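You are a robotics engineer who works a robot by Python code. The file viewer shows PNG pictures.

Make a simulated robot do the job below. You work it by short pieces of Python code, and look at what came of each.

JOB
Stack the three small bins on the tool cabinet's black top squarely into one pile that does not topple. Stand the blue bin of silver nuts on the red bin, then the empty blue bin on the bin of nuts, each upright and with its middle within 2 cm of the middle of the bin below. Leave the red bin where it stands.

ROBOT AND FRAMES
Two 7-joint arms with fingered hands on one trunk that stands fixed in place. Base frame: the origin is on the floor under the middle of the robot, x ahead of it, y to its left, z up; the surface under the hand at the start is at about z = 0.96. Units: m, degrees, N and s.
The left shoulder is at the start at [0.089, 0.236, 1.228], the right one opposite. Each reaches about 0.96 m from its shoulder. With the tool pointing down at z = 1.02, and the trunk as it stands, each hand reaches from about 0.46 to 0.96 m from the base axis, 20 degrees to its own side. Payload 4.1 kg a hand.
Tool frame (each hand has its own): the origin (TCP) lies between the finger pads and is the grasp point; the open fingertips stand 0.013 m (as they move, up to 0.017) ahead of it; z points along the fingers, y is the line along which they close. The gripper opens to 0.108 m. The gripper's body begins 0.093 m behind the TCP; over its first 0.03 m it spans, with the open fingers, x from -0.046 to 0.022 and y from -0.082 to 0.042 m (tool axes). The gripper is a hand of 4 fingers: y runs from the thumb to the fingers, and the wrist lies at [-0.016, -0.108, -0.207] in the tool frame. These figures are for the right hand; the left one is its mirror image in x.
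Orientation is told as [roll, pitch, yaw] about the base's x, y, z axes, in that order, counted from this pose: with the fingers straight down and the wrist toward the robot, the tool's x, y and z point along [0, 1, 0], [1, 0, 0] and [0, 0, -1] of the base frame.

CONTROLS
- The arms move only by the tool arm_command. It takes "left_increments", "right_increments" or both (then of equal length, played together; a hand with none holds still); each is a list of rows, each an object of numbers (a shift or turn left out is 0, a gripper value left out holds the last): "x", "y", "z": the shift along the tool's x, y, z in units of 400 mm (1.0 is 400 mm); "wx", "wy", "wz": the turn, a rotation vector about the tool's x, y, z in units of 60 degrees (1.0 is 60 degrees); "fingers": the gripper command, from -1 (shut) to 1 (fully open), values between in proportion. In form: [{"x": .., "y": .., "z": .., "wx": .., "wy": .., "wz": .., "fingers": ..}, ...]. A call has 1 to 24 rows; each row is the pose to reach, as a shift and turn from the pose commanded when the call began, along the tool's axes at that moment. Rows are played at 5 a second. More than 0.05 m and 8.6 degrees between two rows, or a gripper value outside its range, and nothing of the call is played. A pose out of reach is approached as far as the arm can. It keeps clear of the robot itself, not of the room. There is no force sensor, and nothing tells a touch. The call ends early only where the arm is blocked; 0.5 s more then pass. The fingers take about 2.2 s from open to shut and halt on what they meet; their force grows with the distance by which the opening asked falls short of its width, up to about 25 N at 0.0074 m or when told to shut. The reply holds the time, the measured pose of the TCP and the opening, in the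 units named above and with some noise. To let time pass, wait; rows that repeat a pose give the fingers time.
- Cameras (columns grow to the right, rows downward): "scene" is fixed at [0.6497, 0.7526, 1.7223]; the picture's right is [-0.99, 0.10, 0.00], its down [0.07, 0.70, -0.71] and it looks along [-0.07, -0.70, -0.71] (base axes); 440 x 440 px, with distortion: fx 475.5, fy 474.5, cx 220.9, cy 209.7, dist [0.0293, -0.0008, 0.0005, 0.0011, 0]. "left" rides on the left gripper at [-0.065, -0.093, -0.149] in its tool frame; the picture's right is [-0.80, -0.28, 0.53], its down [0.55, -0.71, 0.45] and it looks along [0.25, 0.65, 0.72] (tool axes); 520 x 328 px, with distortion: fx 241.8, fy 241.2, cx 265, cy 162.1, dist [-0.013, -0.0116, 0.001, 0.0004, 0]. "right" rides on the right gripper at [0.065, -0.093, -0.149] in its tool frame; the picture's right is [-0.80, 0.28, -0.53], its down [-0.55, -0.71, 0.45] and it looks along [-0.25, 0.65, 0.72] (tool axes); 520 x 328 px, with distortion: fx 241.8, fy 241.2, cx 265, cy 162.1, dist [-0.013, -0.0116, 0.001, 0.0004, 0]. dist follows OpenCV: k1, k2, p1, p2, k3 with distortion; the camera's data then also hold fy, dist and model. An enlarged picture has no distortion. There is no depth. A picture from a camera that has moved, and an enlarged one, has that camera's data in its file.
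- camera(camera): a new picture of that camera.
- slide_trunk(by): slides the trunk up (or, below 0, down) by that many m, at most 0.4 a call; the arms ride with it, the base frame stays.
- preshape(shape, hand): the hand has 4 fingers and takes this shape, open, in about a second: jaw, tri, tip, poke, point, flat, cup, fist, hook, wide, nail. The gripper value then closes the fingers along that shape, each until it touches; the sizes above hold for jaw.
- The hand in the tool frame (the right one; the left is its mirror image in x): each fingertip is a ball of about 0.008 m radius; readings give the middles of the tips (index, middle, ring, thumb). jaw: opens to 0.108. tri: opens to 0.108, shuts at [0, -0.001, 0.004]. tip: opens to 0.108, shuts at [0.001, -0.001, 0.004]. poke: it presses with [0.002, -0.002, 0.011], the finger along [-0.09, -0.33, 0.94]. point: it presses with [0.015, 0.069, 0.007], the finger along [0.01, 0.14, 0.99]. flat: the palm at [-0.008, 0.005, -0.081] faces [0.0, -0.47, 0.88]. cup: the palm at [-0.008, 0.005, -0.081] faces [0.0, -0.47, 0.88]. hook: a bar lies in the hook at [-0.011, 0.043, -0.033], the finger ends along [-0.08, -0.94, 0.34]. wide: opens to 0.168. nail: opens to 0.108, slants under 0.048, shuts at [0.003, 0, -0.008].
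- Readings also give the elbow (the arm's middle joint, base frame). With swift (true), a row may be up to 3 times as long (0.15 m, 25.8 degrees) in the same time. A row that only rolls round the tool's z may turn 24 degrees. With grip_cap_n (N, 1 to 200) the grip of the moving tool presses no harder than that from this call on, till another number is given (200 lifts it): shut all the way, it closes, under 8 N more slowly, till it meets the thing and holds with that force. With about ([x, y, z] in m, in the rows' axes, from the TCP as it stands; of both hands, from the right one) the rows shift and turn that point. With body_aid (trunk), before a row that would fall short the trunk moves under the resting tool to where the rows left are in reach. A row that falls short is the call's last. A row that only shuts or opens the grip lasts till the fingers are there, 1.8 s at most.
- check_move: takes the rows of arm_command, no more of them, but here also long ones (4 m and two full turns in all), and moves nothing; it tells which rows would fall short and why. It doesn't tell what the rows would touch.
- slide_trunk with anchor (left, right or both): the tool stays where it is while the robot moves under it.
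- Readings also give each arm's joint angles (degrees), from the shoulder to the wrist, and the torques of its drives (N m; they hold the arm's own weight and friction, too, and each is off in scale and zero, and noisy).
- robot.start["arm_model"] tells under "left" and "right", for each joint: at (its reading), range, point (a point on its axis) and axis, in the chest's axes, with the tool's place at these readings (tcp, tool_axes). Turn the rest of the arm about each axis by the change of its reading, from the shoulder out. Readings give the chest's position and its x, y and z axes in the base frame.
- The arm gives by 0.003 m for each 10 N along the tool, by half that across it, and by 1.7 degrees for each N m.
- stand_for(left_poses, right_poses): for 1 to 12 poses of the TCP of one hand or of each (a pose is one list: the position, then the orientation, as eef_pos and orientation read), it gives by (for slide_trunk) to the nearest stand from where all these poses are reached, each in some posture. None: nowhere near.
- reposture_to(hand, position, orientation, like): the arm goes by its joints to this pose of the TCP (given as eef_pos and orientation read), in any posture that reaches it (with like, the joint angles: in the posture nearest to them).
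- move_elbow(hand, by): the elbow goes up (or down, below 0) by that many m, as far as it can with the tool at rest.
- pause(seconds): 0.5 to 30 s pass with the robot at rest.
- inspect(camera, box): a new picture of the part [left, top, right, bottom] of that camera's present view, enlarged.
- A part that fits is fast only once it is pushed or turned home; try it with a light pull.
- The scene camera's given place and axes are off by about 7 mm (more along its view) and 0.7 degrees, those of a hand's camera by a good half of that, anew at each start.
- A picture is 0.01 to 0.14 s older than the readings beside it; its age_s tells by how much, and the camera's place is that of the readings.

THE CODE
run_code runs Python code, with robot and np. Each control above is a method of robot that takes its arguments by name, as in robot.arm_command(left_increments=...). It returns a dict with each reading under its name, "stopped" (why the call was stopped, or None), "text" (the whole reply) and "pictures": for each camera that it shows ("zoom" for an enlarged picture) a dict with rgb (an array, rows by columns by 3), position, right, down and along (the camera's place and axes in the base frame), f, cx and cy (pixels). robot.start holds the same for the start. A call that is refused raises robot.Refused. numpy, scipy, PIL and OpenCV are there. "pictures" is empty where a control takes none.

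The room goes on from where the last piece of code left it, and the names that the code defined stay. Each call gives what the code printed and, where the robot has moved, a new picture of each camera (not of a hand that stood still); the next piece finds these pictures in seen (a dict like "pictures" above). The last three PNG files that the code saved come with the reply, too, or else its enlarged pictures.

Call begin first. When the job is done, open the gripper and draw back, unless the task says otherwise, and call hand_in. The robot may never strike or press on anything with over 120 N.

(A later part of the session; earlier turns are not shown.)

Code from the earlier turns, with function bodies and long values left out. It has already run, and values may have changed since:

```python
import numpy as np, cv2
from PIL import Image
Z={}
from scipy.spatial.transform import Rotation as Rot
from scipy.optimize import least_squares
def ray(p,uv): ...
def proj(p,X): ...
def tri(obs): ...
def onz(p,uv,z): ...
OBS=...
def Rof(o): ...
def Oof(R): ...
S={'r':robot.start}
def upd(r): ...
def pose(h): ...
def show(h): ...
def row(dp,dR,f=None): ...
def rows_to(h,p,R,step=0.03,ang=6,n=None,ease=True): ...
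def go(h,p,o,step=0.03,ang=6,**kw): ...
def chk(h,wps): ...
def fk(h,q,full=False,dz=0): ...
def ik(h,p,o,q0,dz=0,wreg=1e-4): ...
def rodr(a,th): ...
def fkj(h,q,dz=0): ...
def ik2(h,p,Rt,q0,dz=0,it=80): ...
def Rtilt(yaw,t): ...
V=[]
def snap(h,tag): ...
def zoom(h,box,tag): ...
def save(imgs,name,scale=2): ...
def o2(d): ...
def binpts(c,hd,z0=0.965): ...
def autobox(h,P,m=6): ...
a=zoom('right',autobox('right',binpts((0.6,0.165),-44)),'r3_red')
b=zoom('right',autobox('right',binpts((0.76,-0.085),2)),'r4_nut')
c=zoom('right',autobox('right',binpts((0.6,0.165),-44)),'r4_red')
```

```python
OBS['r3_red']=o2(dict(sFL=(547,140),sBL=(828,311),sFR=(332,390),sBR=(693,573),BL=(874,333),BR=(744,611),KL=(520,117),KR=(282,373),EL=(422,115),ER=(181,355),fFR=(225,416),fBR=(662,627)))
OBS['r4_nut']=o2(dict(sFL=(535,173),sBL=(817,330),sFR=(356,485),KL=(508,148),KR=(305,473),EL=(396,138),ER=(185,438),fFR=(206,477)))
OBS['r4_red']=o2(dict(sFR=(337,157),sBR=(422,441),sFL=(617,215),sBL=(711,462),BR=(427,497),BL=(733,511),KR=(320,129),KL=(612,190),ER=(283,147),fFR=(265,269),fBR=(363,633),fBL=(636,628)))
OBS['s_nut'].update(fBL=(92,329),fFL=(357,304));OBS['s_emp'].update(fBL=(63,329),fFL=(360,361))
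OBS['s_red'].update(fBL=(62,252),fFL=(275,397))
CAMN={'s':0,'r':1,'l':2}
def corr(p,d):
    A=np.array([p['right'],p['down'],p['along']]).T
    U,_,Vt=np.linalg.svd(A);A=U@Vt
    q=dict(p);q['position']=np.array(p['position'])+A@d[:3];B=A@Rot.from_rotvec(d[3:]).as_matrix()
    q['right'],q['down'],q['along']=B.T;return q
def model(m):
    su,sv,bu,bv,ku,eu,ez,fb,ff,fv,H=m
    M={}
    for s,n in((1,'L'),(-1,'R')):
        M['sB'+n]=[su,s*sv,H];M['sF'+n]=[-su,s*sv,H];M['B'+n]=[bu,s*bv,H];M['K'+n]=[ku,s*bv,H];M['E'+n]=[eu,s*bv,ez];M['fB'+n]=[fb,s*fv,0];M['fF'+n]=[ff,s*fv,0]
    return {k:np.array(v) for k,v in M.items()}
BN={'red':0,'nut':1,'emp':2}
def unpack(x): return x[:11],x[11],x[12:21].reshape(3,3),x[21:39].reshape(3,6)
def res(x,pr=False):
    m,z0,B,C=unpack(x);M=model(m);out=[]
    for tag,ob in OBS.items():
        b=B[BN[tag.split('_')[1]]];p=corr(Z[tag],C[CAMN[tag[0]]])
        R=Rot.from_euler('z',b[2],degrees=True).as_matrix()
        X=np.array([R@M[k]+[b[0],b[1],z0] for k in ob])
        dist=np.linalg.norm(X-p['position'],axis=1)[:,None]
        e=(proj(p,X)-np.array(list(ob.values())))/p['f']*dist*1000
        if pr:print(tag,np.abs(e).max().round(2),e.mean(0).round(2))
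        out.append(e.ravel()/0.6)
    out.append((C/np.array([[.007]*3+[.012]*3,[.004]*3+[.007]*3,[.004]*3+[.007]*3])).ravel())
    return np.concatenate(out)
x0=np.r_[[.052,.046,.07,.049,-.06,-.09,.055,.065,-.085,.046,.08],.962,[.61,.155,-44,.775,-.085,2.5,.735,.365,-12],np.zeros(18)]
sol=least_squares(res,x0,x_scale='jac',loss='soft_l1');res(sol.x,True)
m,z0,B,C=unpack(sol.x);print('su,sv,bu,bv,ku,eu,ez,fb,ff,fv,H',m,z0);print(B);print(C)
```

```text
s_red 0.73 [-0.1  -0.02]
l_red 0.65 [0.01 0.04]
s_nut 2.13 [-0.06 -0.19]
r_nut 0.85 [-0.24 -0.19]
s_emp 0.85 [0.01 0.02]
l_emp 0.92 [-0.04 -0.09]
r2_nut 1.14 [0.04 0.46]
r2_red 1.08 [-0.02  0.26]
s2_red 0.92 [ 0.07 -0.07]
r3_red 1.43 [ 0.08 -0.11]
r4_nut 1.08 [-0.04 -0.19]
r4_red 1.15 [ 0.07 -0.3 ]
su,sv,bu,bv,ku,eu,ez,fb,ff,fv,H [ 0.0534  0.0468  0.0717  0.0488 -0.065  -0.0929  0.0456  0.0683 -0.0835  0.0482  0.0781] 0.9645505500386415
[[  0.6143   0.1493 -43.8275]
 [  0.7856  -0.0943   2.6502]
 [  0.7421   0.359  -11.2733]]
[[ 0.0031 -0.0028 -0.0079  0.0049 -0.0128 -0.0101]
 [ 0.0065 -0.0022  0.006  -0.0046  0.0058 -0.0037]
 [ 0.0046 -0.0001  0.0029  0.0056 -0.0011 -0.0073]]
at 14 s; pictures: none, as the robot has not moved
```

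```python
def model(m):
    su,sv,bu,bv,ku,eu,ez,fb,ff,fv,H,kv=m
    M={}
    for s,n in((1,'L'),(-1,'R')):
        M['sB'+n]=[su,s*sv,H];M['sF'+n]=[-su,s*sv,H];M['B'+n]=[bu,s*bv,H];M['K'+n]=[ku,s*kv,H];M['E'+n]=[eu,s*kv,ez];M['fB'+n]=[fb,s*fv,0];M['fF'+n]=[ff,s*fv,0]
    return {k:np.array(v) for k,v in M.items()}
def unpack(x): return x[:12],x[12],x[13:22].reshape(3,3),x[22:40].reshape(3,6)
x0=np.r_[sol.x[:11],.05,sol.x[11:]]
sol=least_squares(res,x0,x_scale='jac',loss='soft_l1');res(sol.x,True)
m,z0,B,C=unpack(sol.x);M=model(m);print('su,sv,bu,bv,ku,eu,ez,fb,ff,fv,H,kv',m,z0);print(B);print(C)
# inner rim edge from near-top views
for tag,uv in [('r3_red',(858,322)),('r3_red',(722,600)),('r3_red',(845,342)),('r3_red',(735,573)),('r3_red',(299,355)),('r3_red',(505,128))]:
    p=corr(Z[tag],C[1]);X=onz(p,((uv[0]+.5)/2-.5,(uv[1]+.5)/2-.5),z0+m[10]);b=B[0]
    print(uv,Rot.from_euler('z',b[2],degrees=True).as_matrix().T@(X-[b[0],b[1],z0]))
def grip(h,f,n=1,**kw):
    r=upd(robot.arm_command(**{h+'_increments':[dict(fingers=f)]*n},**kw));print(f,r[h+'_grip_width'],r[h+'_fingertips']);return r
grip('right',0.6);grip('right',0.15)
a=zoom('right',[200,60,460,328],'hand1');b=zoom('scene',[70,10,180,150],'hand2')
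grip('right',0.7)
```

```text
s_red 0.71 [-0.1  -0.01]
l_red 0.72 [-0.02  0.06]
s_nut 1.86 [-0.05 -0.14]
r_nut 0.8 [-0.21 -0.21]
s_emp 0.74 [0.01 0.08]
l_emp 0.86 [ 0.02 -0.13]
r2_nut 0.85 [0.03 0.44]
r2_red 0.92 [-0.    0.24]
s2_red 0.76 [ 0.08 -0.07]
r3_red 1.05 [ 0.03 -0.08]
r4_nut 1.15 [-0.05 -0.2 ]
r4_red 1.2 [ 0.07 -0.29]
su,sv,bu,bv,ku,eu,ez,fb,ff,fv,H,kv [ 0.0534  0.0468  0.0717  0.0492 -0.065  -0.093   0.0457  0.0683 -0.0835  0.0482  0.0781  0.0486] 0.9644451778921723
[[  0.6143   0.1492 -43.8004]
 [  0.7856  -0.0943   2.655 ]
 [  0.742    0.3592 -11.2353]]
[[ 0.0028 -0.0025 -0.0081  0.0053 -0.0125 -0.0105]
 [ 0.0063 -0.002   0.0062 -0.0043  0.006  -0.0039]
 [ 0.0043 -0.0001  0.0025  0.0052 -0.0005 -0.0074]]
(858, 322) [0.0648 0.0493 0.0781]
(722, 600) [ 0.0646 -0.0495  0.0781]
(845, 342) [0.0638 0.0401 0.0781]
(735, 573) [ 0.0645 -0.0416  0.0781]
(299, 355) [-0.065  -0.043   0.0781]
(505, 128) [-0.0654  0.0427  0.0781]
0.6 0.1335 [[0.0092, 0.0737, -0.0041], [-0.0098, 0.0754, -0.0042], [-0.0267, 0.0754, -0.0078], [-0.0091, -0.0743, -0.0051]]
0.15 0.0992 [[0.0095, 0.0532, 0.005], [-0.0106, 0.0541, 0.004], [-0.027, 0.0572, 0.0008], [-0.0055, -0.0522, 0.005]]
0.7 0.1428 [[0.0095, 0.0785, -0.0082], [-0.0104, 0.079, -0.0074], [-0.0265, 0.0799, -0.011], [-0.0095, -0.0764, -0.0048]]
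at 18 s; pictures: scene, right, 035_zoom.png, 036_zoom.png
```

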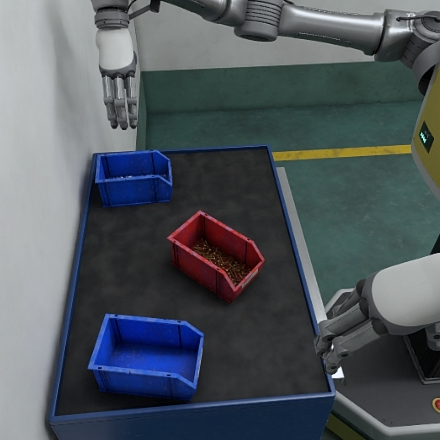

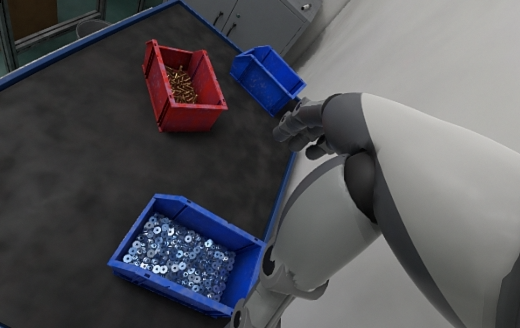

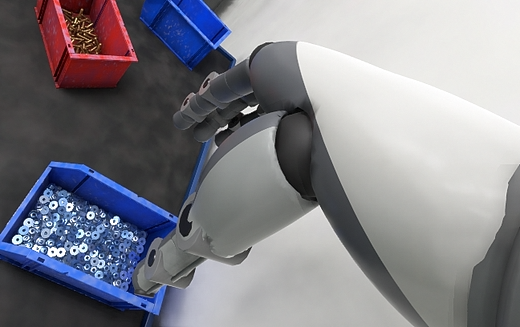

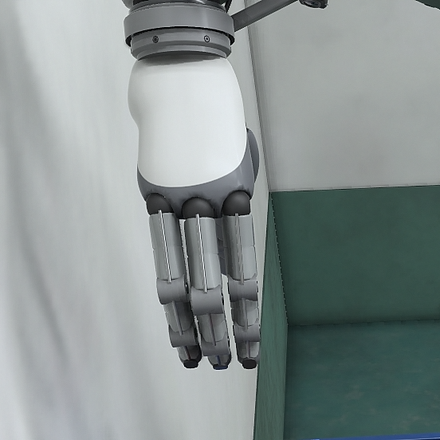

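```python
def binT(b,z): 
    return np.array([b[0],b[1],z]),Rot.from_euler('z',b[2],degrees=True).as_matrix()
pn,Rn=binT(B[1],z0)
g=pn+Rn@[-0.018,0,0.0781-0.025];print(g)
go('right',[g[0],g[1],1.065],[0,0,92.66],step=0.02);show('right')
a=zoom('scene',[70,90,200,220],'t1')
```

```text
[ 0.7677 -0.0952  1.0175]
ERR 0.004200618790835369 time: 20.7
left_eef_pos: [0.4488, 0.4996, 1.251]
left_orientation: [-0.1, 0.1, 0.0]
left_grip_width: 0.1076
left_shape: jaw
left_fingertips: [[-0.0094, 0.0603, 0.0038], [0.0094, 0.0617, 0.0045], [0.0285, 0.0625, 0.0006], [0.007, -0.0619, 0.0022]]
left_joint angles: [11.2, 89.9, 34.9, 100.4, -90.3, 98.8, -167.0]
left_joint torques: [9.02, 18.07, 7.2, -1.42, 0.56, -0.81, 0.11]
left_elbow: [0.1183, 0
right t 20.7 [0.7648, -0.0968, 1.0624] [0.2, 0.2, 93.0] w 0.1428 q [79.9, 31.7, -43.7, 56.0, 100.6, -88.0, -53.7] elb [0.4626, -0.3217, 1.2062]
at 21 s; pictures: scene, right, 040_zoom.png
```

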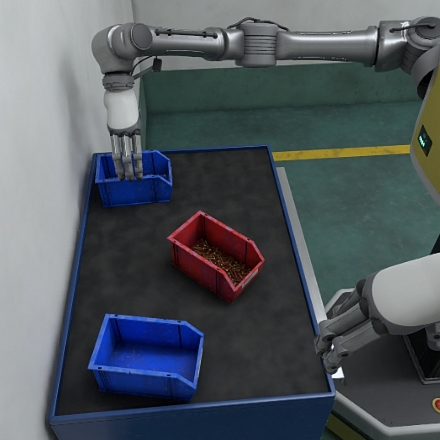

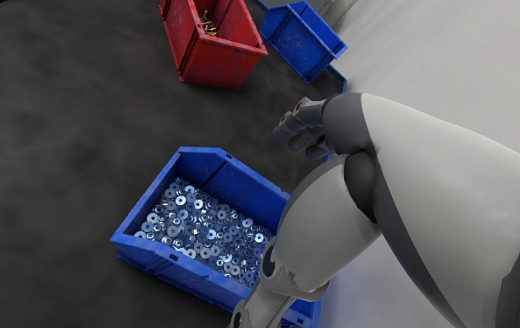

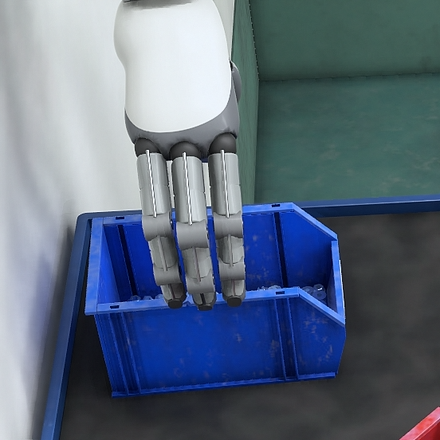

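```python
go('right',g,[0,0,92.66],step=0.012);show('right')
upd(robot.pause(seconds=0.5));show('right')
a=zoom('scene',[70,100,200,230],'t1')
```

```text
right t 22.4 [0.7702, -0.0927, 1.0177] [-0.1, -0.1, 92.4] w 0.1428 q [76.5, 30.3, -44.0, 55.8, 98.5, -85.0, -55.6] elb [0.4611, -0.3175, 1.1795]
right t 22.9 [0.7703, -0.0928, 1.018] [-0.1, -0.1, 92.4] w 0.1428 q [76.5, 30.3, -44.0, 55.8, 98.5, -85.0, -55.6] elb [0.4611, -0.3175, 1.1795]
at 23 s; pictures: scene, right, 044_zoom.png
```

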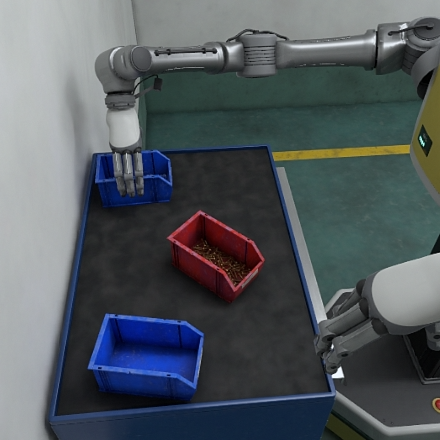

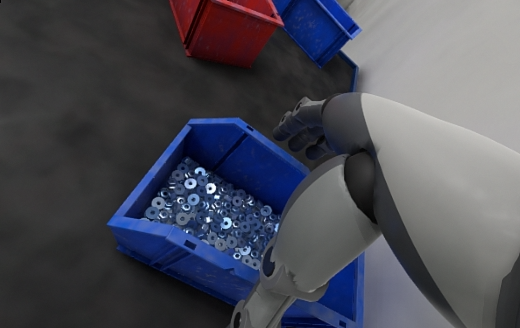

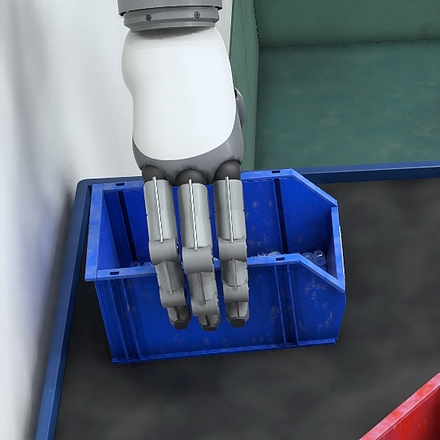

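```python
def nudge(h,d,rz=0,n=2,rv=None,**kw):
    p0,Rc=pose(h);dp=Rc.T@np.array(d,float)
    w=Rc.T@np.radians(np.array([0,0,rz]) if rv is None else np.array(rv,float))
    rows=[row(dp*s,Rot.from_rotvec(w*s).as_matrix()) for s in np.arange(1,n+1)/n]
    return upd(robot.arm_command(**{h+'_increments':rows},**kw))
nudge('right',[-0.002,-0.002,0]);show('right')
tq0=np.array(S['r']['right_joint torques'])
grip('right',0.3)
r=upd(robot.arm_command(right_increments=[dict(fingers=f) for f in [0.25,0.2,0.15,0.1,0.05,0,-0.1,-0.3,-1,-1]]));show('right');print(r['right_fingertips'],r['right_joint torques'],tq0)
a=zoom('scene',[80,120,190,230],'t1');b=zoom('right',[90,90,380,328],'t2')
```

```text
right t 23.5 [0.7677, -0.0948, 1.019] [-0.2, 0.0, 92.4] w 0.1428 q [76.2, 30.8, -43.9, 56.9, 98.6, -85.0, -55.1] elb [0.4665, -0.3197, 1.1816]
0.3 0.1104 [[0.0089, 0.0635, 0.0027], [-0.0095, 0.0616, 0.0037], [-0.0266, 0.0609, 0.0002], [-0.0079, -0.0644, 0.0012]]
right t 27.3 [0.7675, -0.0956, 1.0205] [0.0, -0.2, 92.1] w 0.0959 q [76.3, 31.0, -43.8, 56.9, 98.6, -85.0, -54.8] elb [0.4629, -0.3218, 1.1822]
[[0.0094, 0.0625, 0.003], [-0.0097, 0.051, 0.004], [-0.0267, 0.0583, 0.0001], [-0.0074, -0.0563, 0.0022]] [22.43, 6.97, 3.24, 4.1, 0.1, 0.08, -0.24] [26.84  9.04  5.57  4.32  0.15  0.57 -0.01]
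at 27 s; pictures: scene, right, 049_zoom.png, 050_zoom.png
```

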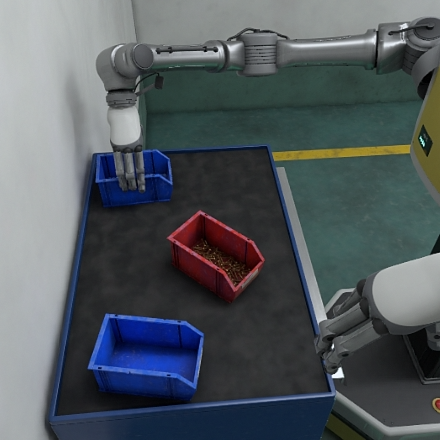

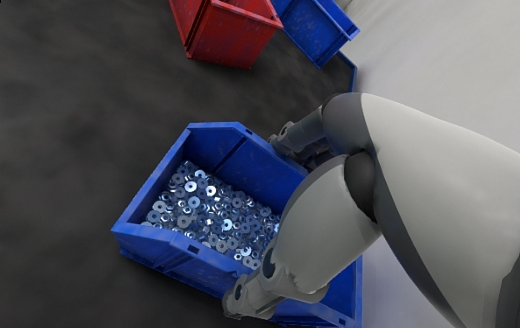

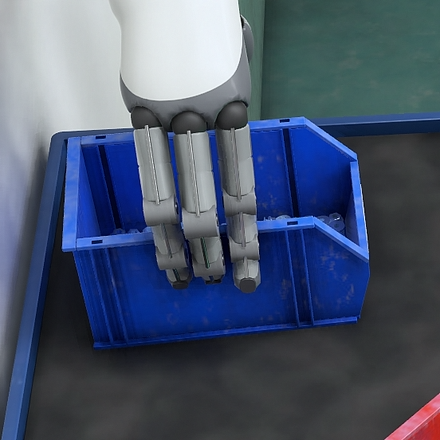

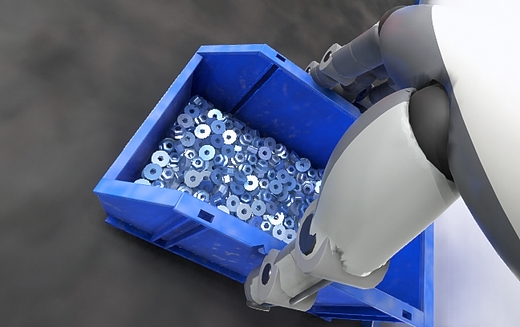

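```python
nudge('right',[0,0,0.015],n=5);upd(robot.pause(seconds=0.7));show('right');r=S['r'];print(r['right_fingertips'],r['right_joint torques'])
a=zoom('scene',[80,115,190,225],'s5_nut');b=zoom('right',[90,100,380,328],'r5_nut')
save([a['rgb']],'a.png');save([b['rgb']],'b.png')
```

```text
right t 29.6 [0.7656, -0.0932, 1.0336] [0.1, -0.6, 92.4] w 0.0962 q [76.9, 31.2, -43.1, 57.1, 99.2, -85.9, -54.4] elb [0.4625, -0.3194, 1.1862]
[[0.0086, 0.0589, 0.0043], [-0.0104, 0.0537, 0.0042], [-0.0267, 0.0583, 0.0001], [-0.0057, -0.0534, 0.0031]] [26.41, 9.94, 5.11, 3.84, -0.45, 0.16, -0.12]
at 30 s; pictures: scene, right, a.png, b.png
```

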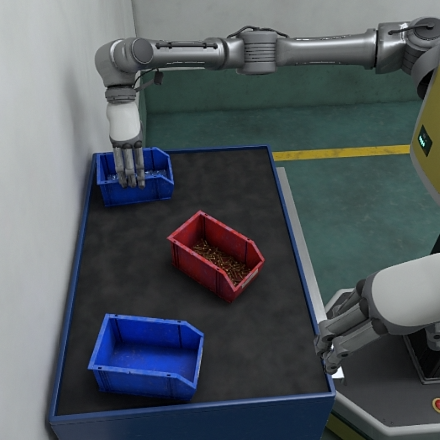

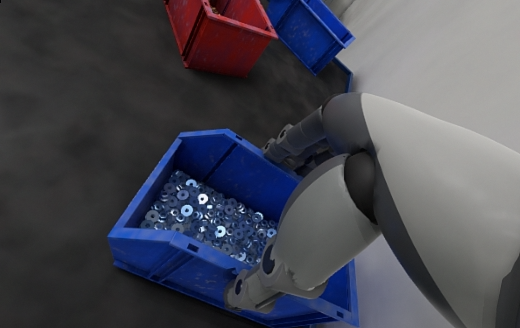

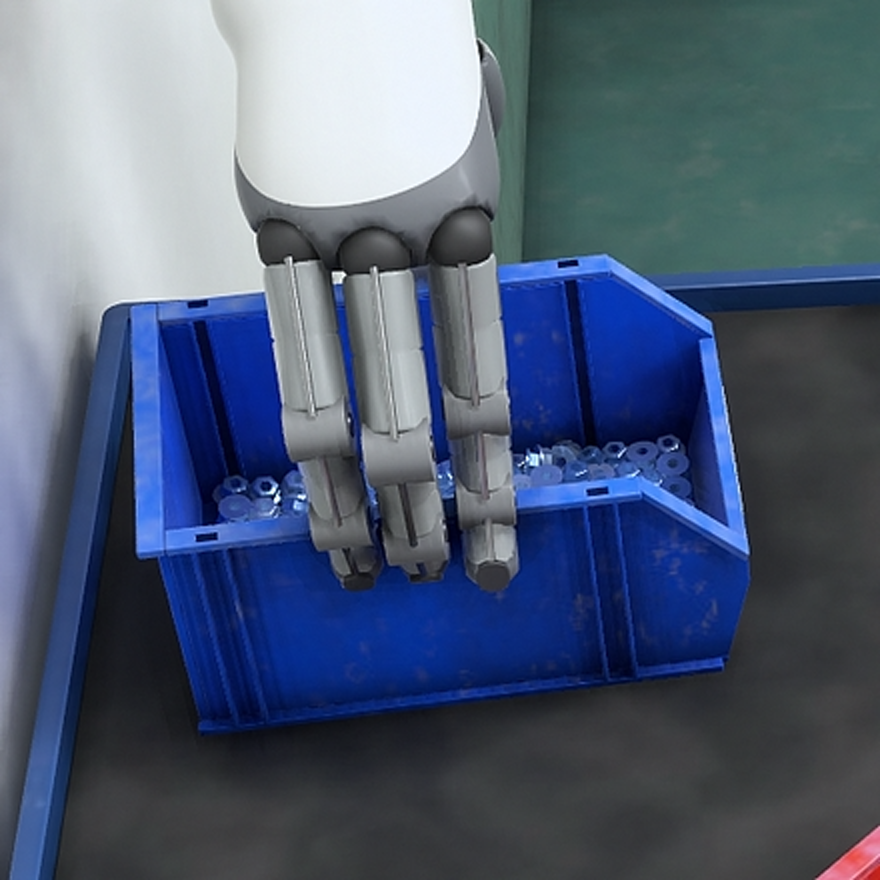

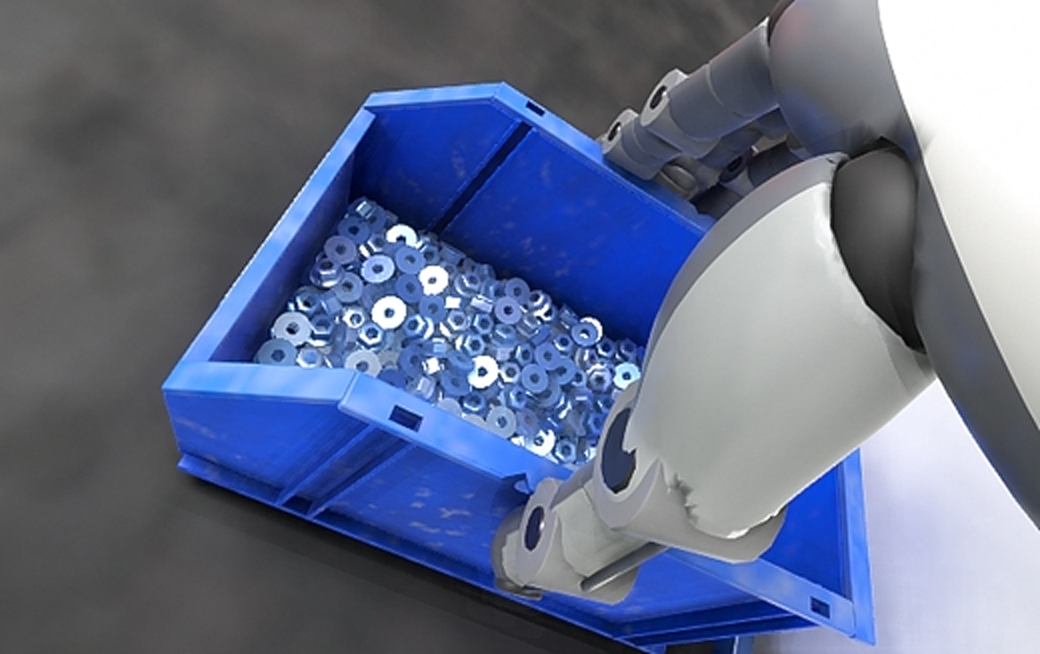

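```python
def fitpose(obs,x0,pr=True):
    def f(x):
        R=Rot.from_euler('xyz',x[3:],degrees=True).as_matrix();out=[]
        for tag,ob in obs.items():
            p=corr(Z[tag],C[{'scene':0,'right':1,'left':2}[Z[tag]['cam']]])
            X=np.array([R@M[k]+x[:3] for k in ob]);dist=np.linalg.norm(X-p['position'],axis=1)[:,None]
            out.append(((proj(p,X)-np.array(list(ob.values())))/p['f']*dist*1000).ravel())
        return np.concatenate(out)
    s=least_squares(f,x0,x_scale='jac',loss='soft_l1')
    if pr:print(list(obs),'pose',s.x,'rms',np.sqrt((s.fun**2).mean()).round(2),'max',np.abs(s.fun).max().round(2))
    return s.x
ob={'s5_nut':o2(dict(sBL=(207,537),sFL=(597,491),sBR=(198,304),sFR=(568,264),BL=(137,554),BR=(131,305),KL=(640,493),KR=(607,255),EL=(749,553),fBL=(199,735),fFL=(724,669))),
'r5_nut':o2(dict(sFL=(536,107),sFR=(406,418),sBR=(821,608),KL=(503,83),KR=(339,405),EL=(371,94),ER=(163,386),BR=(874,643),fFR=(178,468)))}
x=np.r_[B[1][:2],z0,0,0,2]
for k in ob: fitpose({k:ob[k]},x)
x=fitpose(ob,x)
R=Rot.from_euler('xyz',x[3:],degrees=True).as_matrix()
for k in M: print(k,R@M[k]+x[:3])
```

```text
['s5_nut'] pose [ 0.7842 -0.0982  0.9694 -5.344  -0.0725  5.584 ] rms 0.44 max 1.65
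['r5_nut'] pose [ 0.7843 -0.0968  0.9683 -5.1415  0.0761  5.6352] rms 0.57 max 1.59
['s5_nut', 'r5_nut'] pose [ 0.7842 -0.0973  0.9696 -5.1542 -0.0917  5.6238] rms 0.63 max 1.84
sBL [ 0.8319 -0.0387  1.0433]
sFL [ 0.7257 -0.0492  1.0431]
BL [ 0.8499 -0.0345  1.0431]
KL [ 0.7139 -0.0486  1.0429]
EL [ 0.6864 -0.0542  1.0106]
fBL [ 0.8474 -0.0429  0.9654]
fFL [ 0.6964 -0.0577  0.9651]
sBR [ 0.841  -0.1315  1.0517]
sFR [ 0.7348 -0.142   1.0515]
BR [ 0.8595 -0.1321  1.0519]
KR [ 0.7234 -0.1448  1.0517]
ER [ 0.6959 -0.1505  1.0193]
fBR [ 0.8568 -0.1384  0.974 ]
fFR [ 0.7058 -0.1532  0.9738]
at 30 s; pictures: none, as the robot has not moved
```

```python
def tips_in(h,x):
    p,Rt=pose(h);R=Rot.from_euler('xyz',x[3:],degrees=True).as_matrix()
    T=np.array(S['r'][h+'_fingertips'])@Rt.T+p
    return (T-x[:3])@R
print(tips_in('right',x))
a=zoom('scene',[108,160,152,204],'t1');b=zoom('right',[205,240,305,320],'t2');c=zoom('right',[245,115,335,190],'t3')
```

```text
[[-0.0233  0.0596  0.066 ]
 [-0.0046  0.0533  0.0654]
 [ 0.012   0.0566  0.0698]
 [-0.0153 -0.0529  0.0558]]
at 30 s; pictures: 057_zoom.png, 058_zoom.png, 059_zoom.png
```

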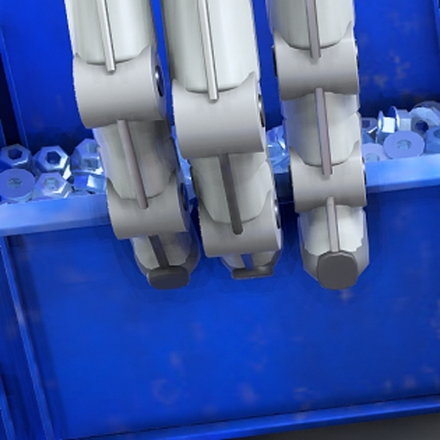

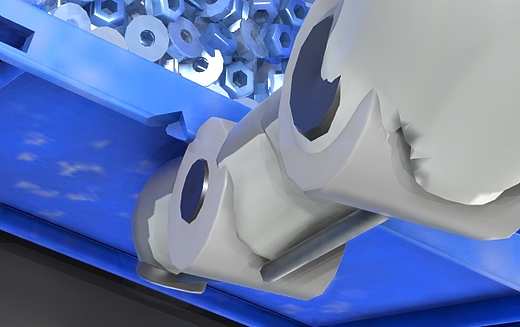

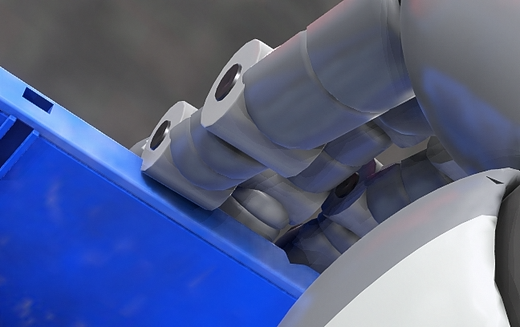

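```python
nudge('right',[0,0,0.010],n=5);upd(robot.pause(seconds=1.5));show('right');r=S['r'];print(r['right_fingertips'],r['right_joint torques'])
a=zoom('scene',[80,115,190,225],'s6_nut');b=zoom('right',[90,100,380,328],'r6_nut')
save([a['rgb']],'a.png');save([b['rgb']],'b.png')
```

```text
right t 32.8 [0.7671, -0.0962, 1.0472] [-0.1, -0.6, 92.5] w 0.0894 q [78.0, 31.4, -42.8, 56.9, 99.3, -86.8, -54.0] elb [0.464, -0.3209, 1.195]
[[0.0092, 0.0488, 0.0046], [-0.0099, 0.0525, 0.0054], [-0.0265, 0.0478, -0.0001], [-0.0051, -0.0456, 0.004]] [23.87, 7.02, 3.35, 4.21, -0.01, 0.49, -0.07]
at 33 s; pictures: scene, right, a.png, b.png
```

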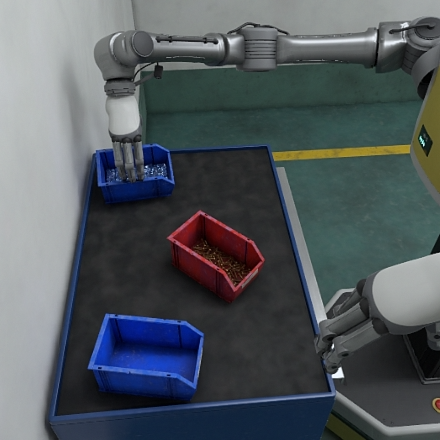

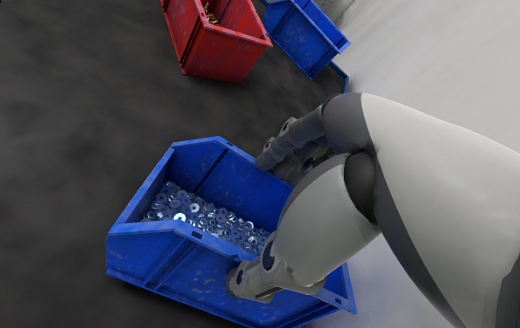

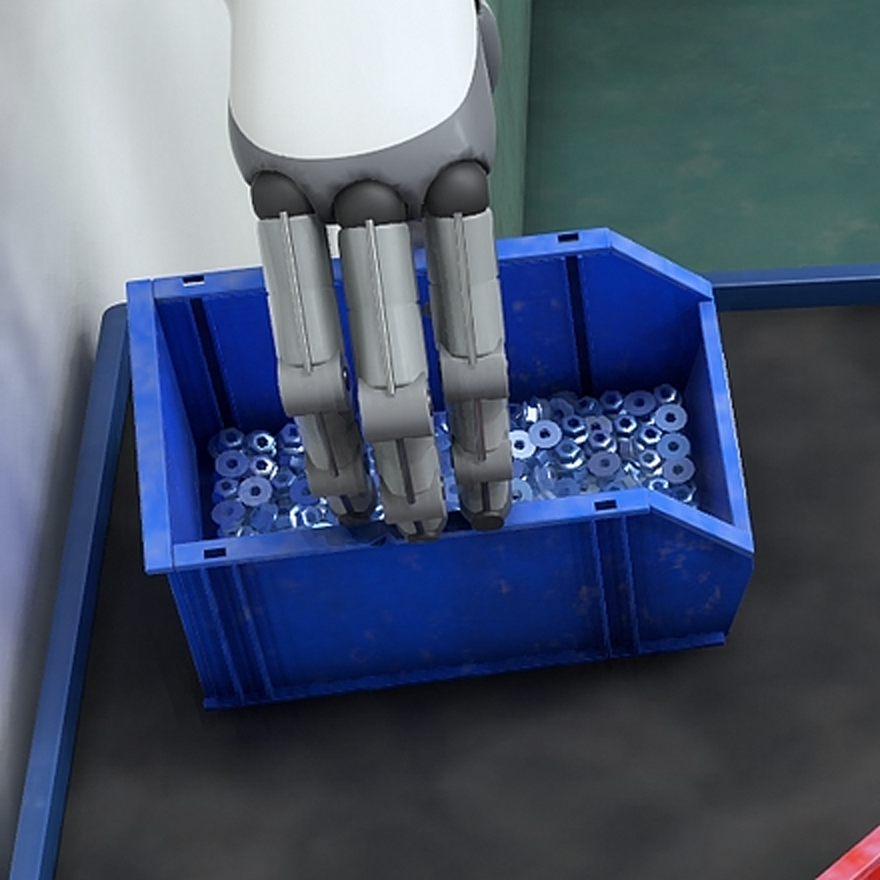

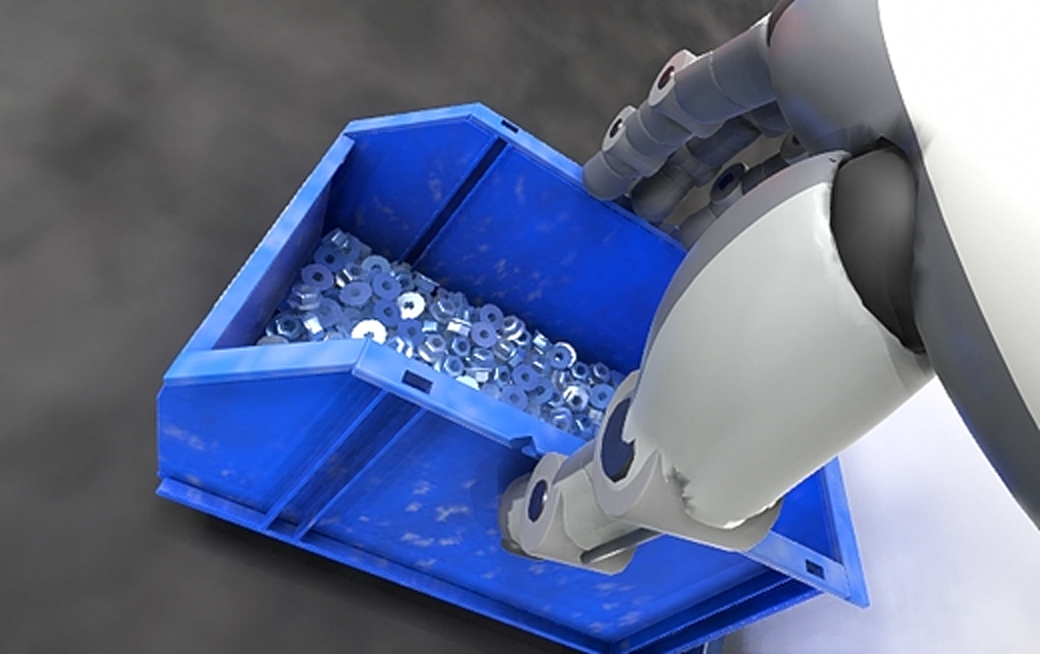

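```python
ob={'s6_nut':o2(dict(sBL=(215,552),sFL=(605,504),sBR=(193,279),sFR=(568,237),BL=(146,571),BR=(127,282),KL=(650,508),KR=(608,228),EL=(753,555),fBL=(204,711),fFL=(726,644))),
'r6_nut':o2(dict(sFL=(510,126),sFR=(418,381),sBR=(816,569),KL=(479,102),KR=(352,372),EL=(350,122),ER=(163,381),BR=(869,604),fFR=(157,493)))}
x=fitpose(ob,x)
R=Rot.from_euler('xyz',x[3:],degrees=True).as_matrix()
for k in ['fBL','fFL','fBR','fFR']: print(k,R@M[k]+x[:3])
print(tips_in('right',x))
```

```text
['s6_nut', 'r6_nut'] pose [  0.7835  -0.1072   0.9772 -15.5212  -0.0635   6.0207] rms 0.52 max 1.41
fBL [ 0.8466 -0.0538  0.9644]
fFL [ 0.6957 -0.0697  0.9642]
fBR [ 0.8563 -0.1462  0.9902]
fFR [ 0.7054 -0.1621  0.99  ]
[[-0.0213  0.042   0.0801]
 [-0.002   0.0447  0.08  ]
 [ 0.0143  0.0377  0.0838]
 [-0.0128 -0.0495  0.0543]]
at 33 s; pictures: none, as the robot has not moved
```

```python
def rot_about(h,pt,axis,deg,n,shift=(0,0,0),**kw):
    p0,Rc=pose(h);axis=np.array(axis,float)/np.linalg.norm(axis);rows=[]
    for s in np.arange(1,n+1)/n:
        Q=Rot.from_rotvec(axis*np.radians(deg)*s).as_matrix()
        rows.append(row(Rc.T@(Q@(p0-pt)+pt+np.array(shift)*s-p0),Rc.T@Q@Rc))
    return upd(robot.arm_command(**{h+'_increments':rows},**kw))
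a0=R@M['fFL']+x[:3];a1=R@M['fBL']+x[:3]
rot_about('right',a0,a1-a0,14.5,14);show('right');print(S['r']['right_fingertips'])
a=zoom('scene',[80,115,190,225],'t1')
```

```text
right t 36.1 [0.7711, -0.1158, 1.0363] [1.0, -15.4, 92.4] w 0.0857 q [73.2, 32.4, -34.2, 51.0, 107.0, -86.5, -62.9] elb [0.4561, -0.3402, 1.1691]
[[0.0092, 0.0488, 0.0046], [-0.009, 0.0532, 0.0035], [-0.0266, 0.0467, 0.0011], [-0.0055, -0.0455, 0.0023]]
at 36 s; pictures: scene, right, 066_zoom.png
```

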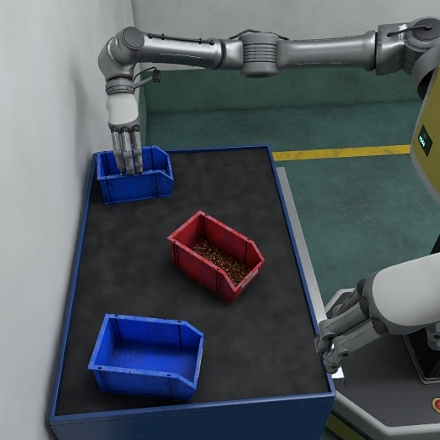

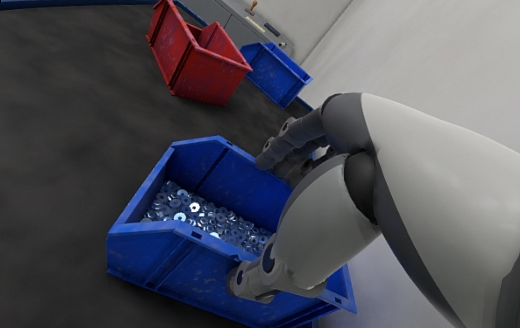

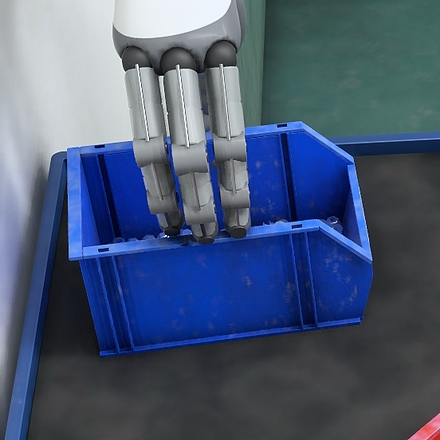

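```python
r=upd(robot.arm_command(right_increments=[dict(fingers=f) for f in [0.1,0.2,0.3,0.45,0.6,0.7]]));show('right')
go('right',[0.768,-0.11,1.09],[0,0,96],step=0.015);show('right')
a=zoom('scene',[80,115,190,225],'s7_nut');b=zoom('right',[90,110,380,328],'r7_nut')
save([a['rgb']],'a.png');save([b['rgb']],'b.png')
```

```text
right t 39.5 [0.7691, -0.1153, 1.033] [1.0, -14.4, 92.4] w 0.1408 q [73.0, 32.4, -34.7, 51.6, 106.5, -86.3, -62.6] elb [0.4556, -0.3373, 1.1682]
right t 41.2 [0.768, -0.1105, 1.0896] [-0.2, -0.1, 96.1] w 0.1409 q [83.1, 31.9, -42.7, 51.5, 102.3, -92.3, -58.3] elb [0.468, -0.315, 1.2281]
at 41 s; pictures: scene, right, a.png, b.png
```

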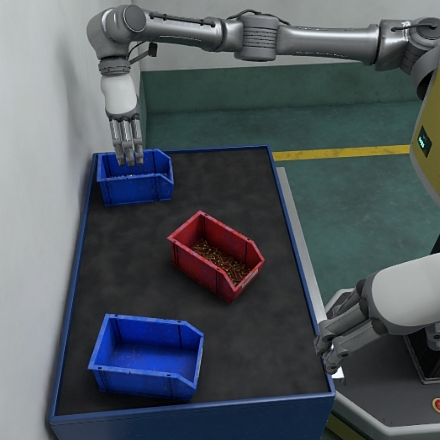

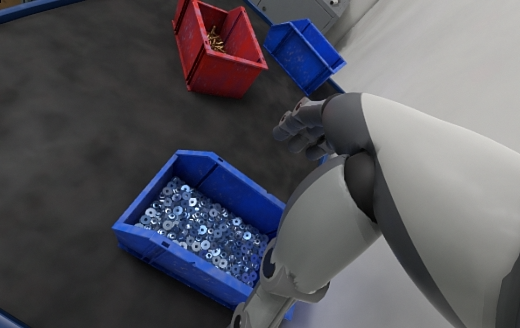

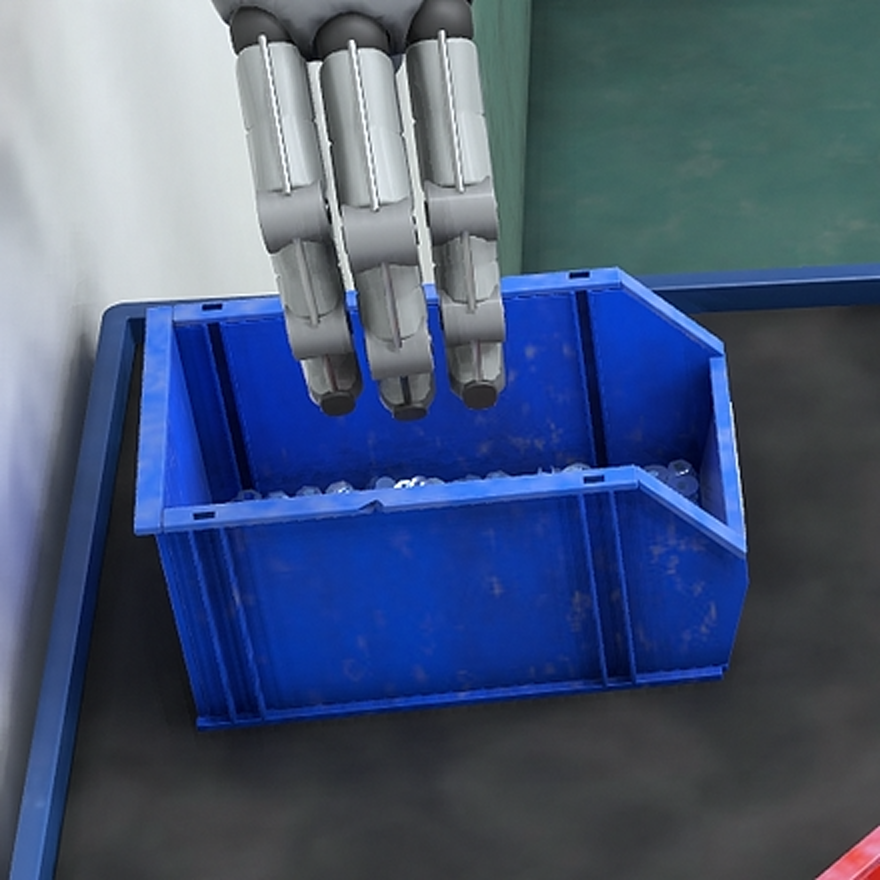

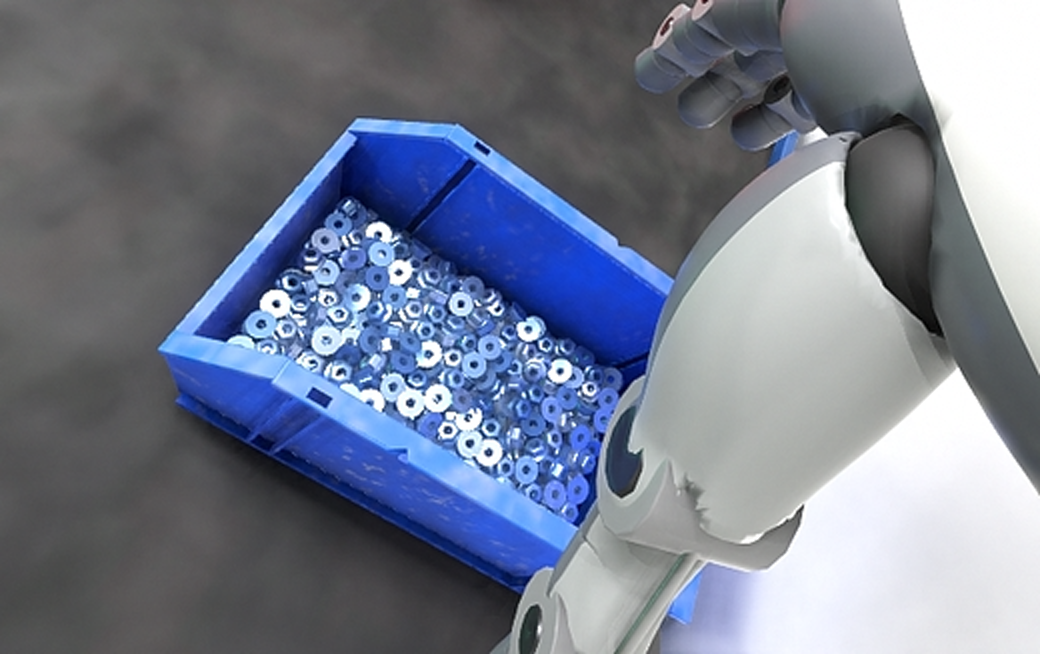

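```python
ob={'s7_nut':o2(dict(sBL=(204,515),sFL=(594,479),sBR=(212,307),sFR=(579,274),BL=(134,531),BR=(147,309),KL=(637,481),KR=(617,268),EL=(745,553),fBL=(197,729),fFL=(724,679))),
'r7_nut':o2(dict(sFL=(484,148),sFR=(320,398),KL=(458,124),KR=(271,381),EL=(359,118),ER=(159,348),BR=(686,623),fFR=(176,403)))}
xn=fitpose(ob,np.r_[.785,-.11,z0,0,0,6])
def tool_pt(tag,uv,xpl):
    p=corr(Z[tag],C[1]);o,d=ray(p,((uv[0]+.5)/2-.5,(uv[1]+.5)/2-.5));t,Rt=Z[tag]['tcp'];o=Rt.T@(o-t);d=Rt.T@d
    return o+d*(xpl-o[0])/d[0]
for tag,pts in [('r5_nut',dict(DIP=(615,132),PIP=(658,97))),('r6_nut',dict(DIP=(616,127),PIP=(667,78),tip=(603,176))),('r7_nut',dict(DIP=(664,27),tip=(657,70)))]:
    for k,uv in pts.items(): print(tag,k,tool_pt(tag,uv,0.009 if k=='tip' else 0.017))
for tag,pts in [('r5_nut',dict(IP=(535,528),MP=(617,450))),('r6_nut',dict(IP=(538,500),MP=(617,441))),('r7_nut',dict(IP=(531,630),MP=(622,455)))]:
    for k,uv in pts.items(): print(tag,k,tool_pt(tag,uv,0.004),tool_pt(tag,uv,0.01))
grip('right',0.12)
a=zoom('left',[440,0,520,60],'t1')
p=robot.camera(camera='left')['pictures']['left'];print(proj(p,pose('right')[0]))
```

```text
['s7_nut', 'r7_nut'] pose [ 0.7831 -0.0972  0.9653  0.2962  0.1068  3.3665] rms 0.58 max 1.58
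r5_nut DIP [ 0.017   0.0451 -0.0194]
r5_nut PIP [ 0.017   0.0428 -0.0404]
r6_nut DIP [ 0.017   0.0564 -0.0124]
r6_nut PIP [ 0.017   0.0582 -0.037 ]
r6_nut tip [0.009 0.053 0.005]
r7_nut DIP [ 0.017   0.0733 -0.0303]
r7_nut tip [ 0.009   0.0734 -0.0163]
r5_nut IP [ 0.004  -0.0552 -0.0248] [ 0.01   -0.0585 -0.0381]
r5_nut MP [ 0.004  -0.0441 -0.0462] [ 0.01   -0.0487 -0.0572]
r6_nut IP [ 0.004  -0.0475 -0.0183] [ 0.01   -0.0513 -0.0319]
r6_nut MP [ 0.004  -0.0395 -0.0427] [ 0.01   -0.0442 -0.0537]
r7_nut IP [ 0.004  -0.07   -0.0378] [ 0.01   -0.0715 -0.0499]
r7_nut MP [ 0.004  -0.0455 -0.0498] [ 0.01   -0.0498 -0.0606]
0.12 0.0958 [[0.0082, 0.053, 0.0049], [-0.009, 0.0533, 0.005], [-0.0275, 0.0555, -0.0003], [-0.0059, -0.0534, 0.0039]]
[[532.8248 -86.3507]]
at 44 s; pictures: scene, right, 074_zoom.png
```

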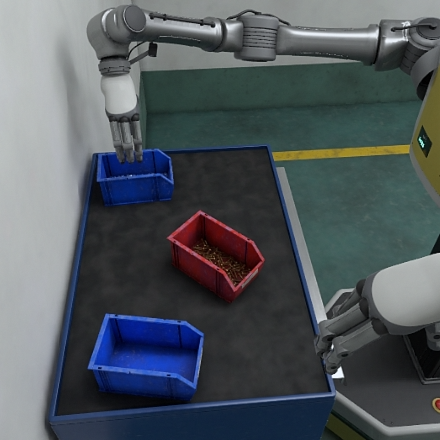

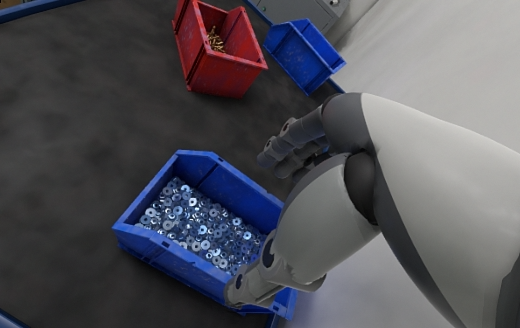

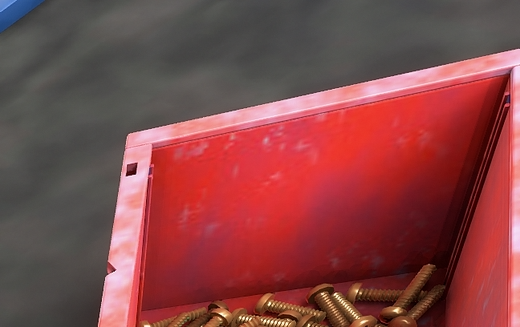

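```python
go('right',[0.75,-0.10,1.17],[0,0,90]);go('right',[0.63,0.0,1.22],[0,0,0]);show('right')
p=robot.camera(camera='scene')['pictures']['scene'];uv=proj(corr(p,C[0]),pose('right')[0]+[0,0,0.04])[0];print(uv)
a=zoom('scene',[uv[0]-50,uv[1]-50,uv[0]+50,uv[1]+50],'prof')
def profile(tag,name,xpl=0.009):
    p=corr(Z[tag],C[0]);t,Rt=pose('right')
    ys=np.arange(-0.09,0.09,0.0002);zs=np.arange(-0.11,0.03,0.0002)
    Y,Zz=np.meshgrid(ys,zs);X=np.stack([np.full(Y.shape,xpl),Y,Zz],-1).reshape(-1,3)@Rt.T+t
    uv=proj(p,X).reshape(*Y.shape,2).astype(np.float32)
    im=cv2.remap(np.asarray(p['rgb']),uv[...,0],uv[...,1],cv2.INTER_CUBIC).copy()
    for y in np.arange(-0.08,0.09,0.01):
        c=int((y+.09)/.0002);cv2.line(im,(c,0),(c,im.shape[0]),(255,255,0) if abs(abs(y)-.05)<1e-6 else (0,140,0),1);cv2.putText(im,'%d'%round(y*1000),(c+2,12),0,0.4,(255,0,0))
    for z in np.arange(-0.1,0.03,0.01):
        c=int((z+.11)/.0002);cv2.line(im,(0,c),(im.shape[1],c),(0,140,0),1);cv2.putText(im,'%d'%round(z*1000),(2,c-2),0,0.4,(255,0,0))
    Image.fromarray(im).save(name)
save([a['rgb']],'a.png');profile('prof','b.png');print(S['r']['right_fingertips'])
```

```text
right t 50.9 [0.6288, -0.0002, 1.2204] [-0.1, 0.4, 0.0] w 0.0959 q [96.3, 40.6, -60.0, 110.1, 70.0, -100.0, 85.6] elb [0.4507, -0.3373, 1.3217]
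[196.0565 100.5874]
[[0.0086, 0.0539, 0.004], [-0.0101, 0.0537, 0.0038], [-0.0275, 0.0555, -0.0003], [-0.0073, -0.055, 0.0029]]
at 51 s; pictures: scene, right, a.png, b.png
```

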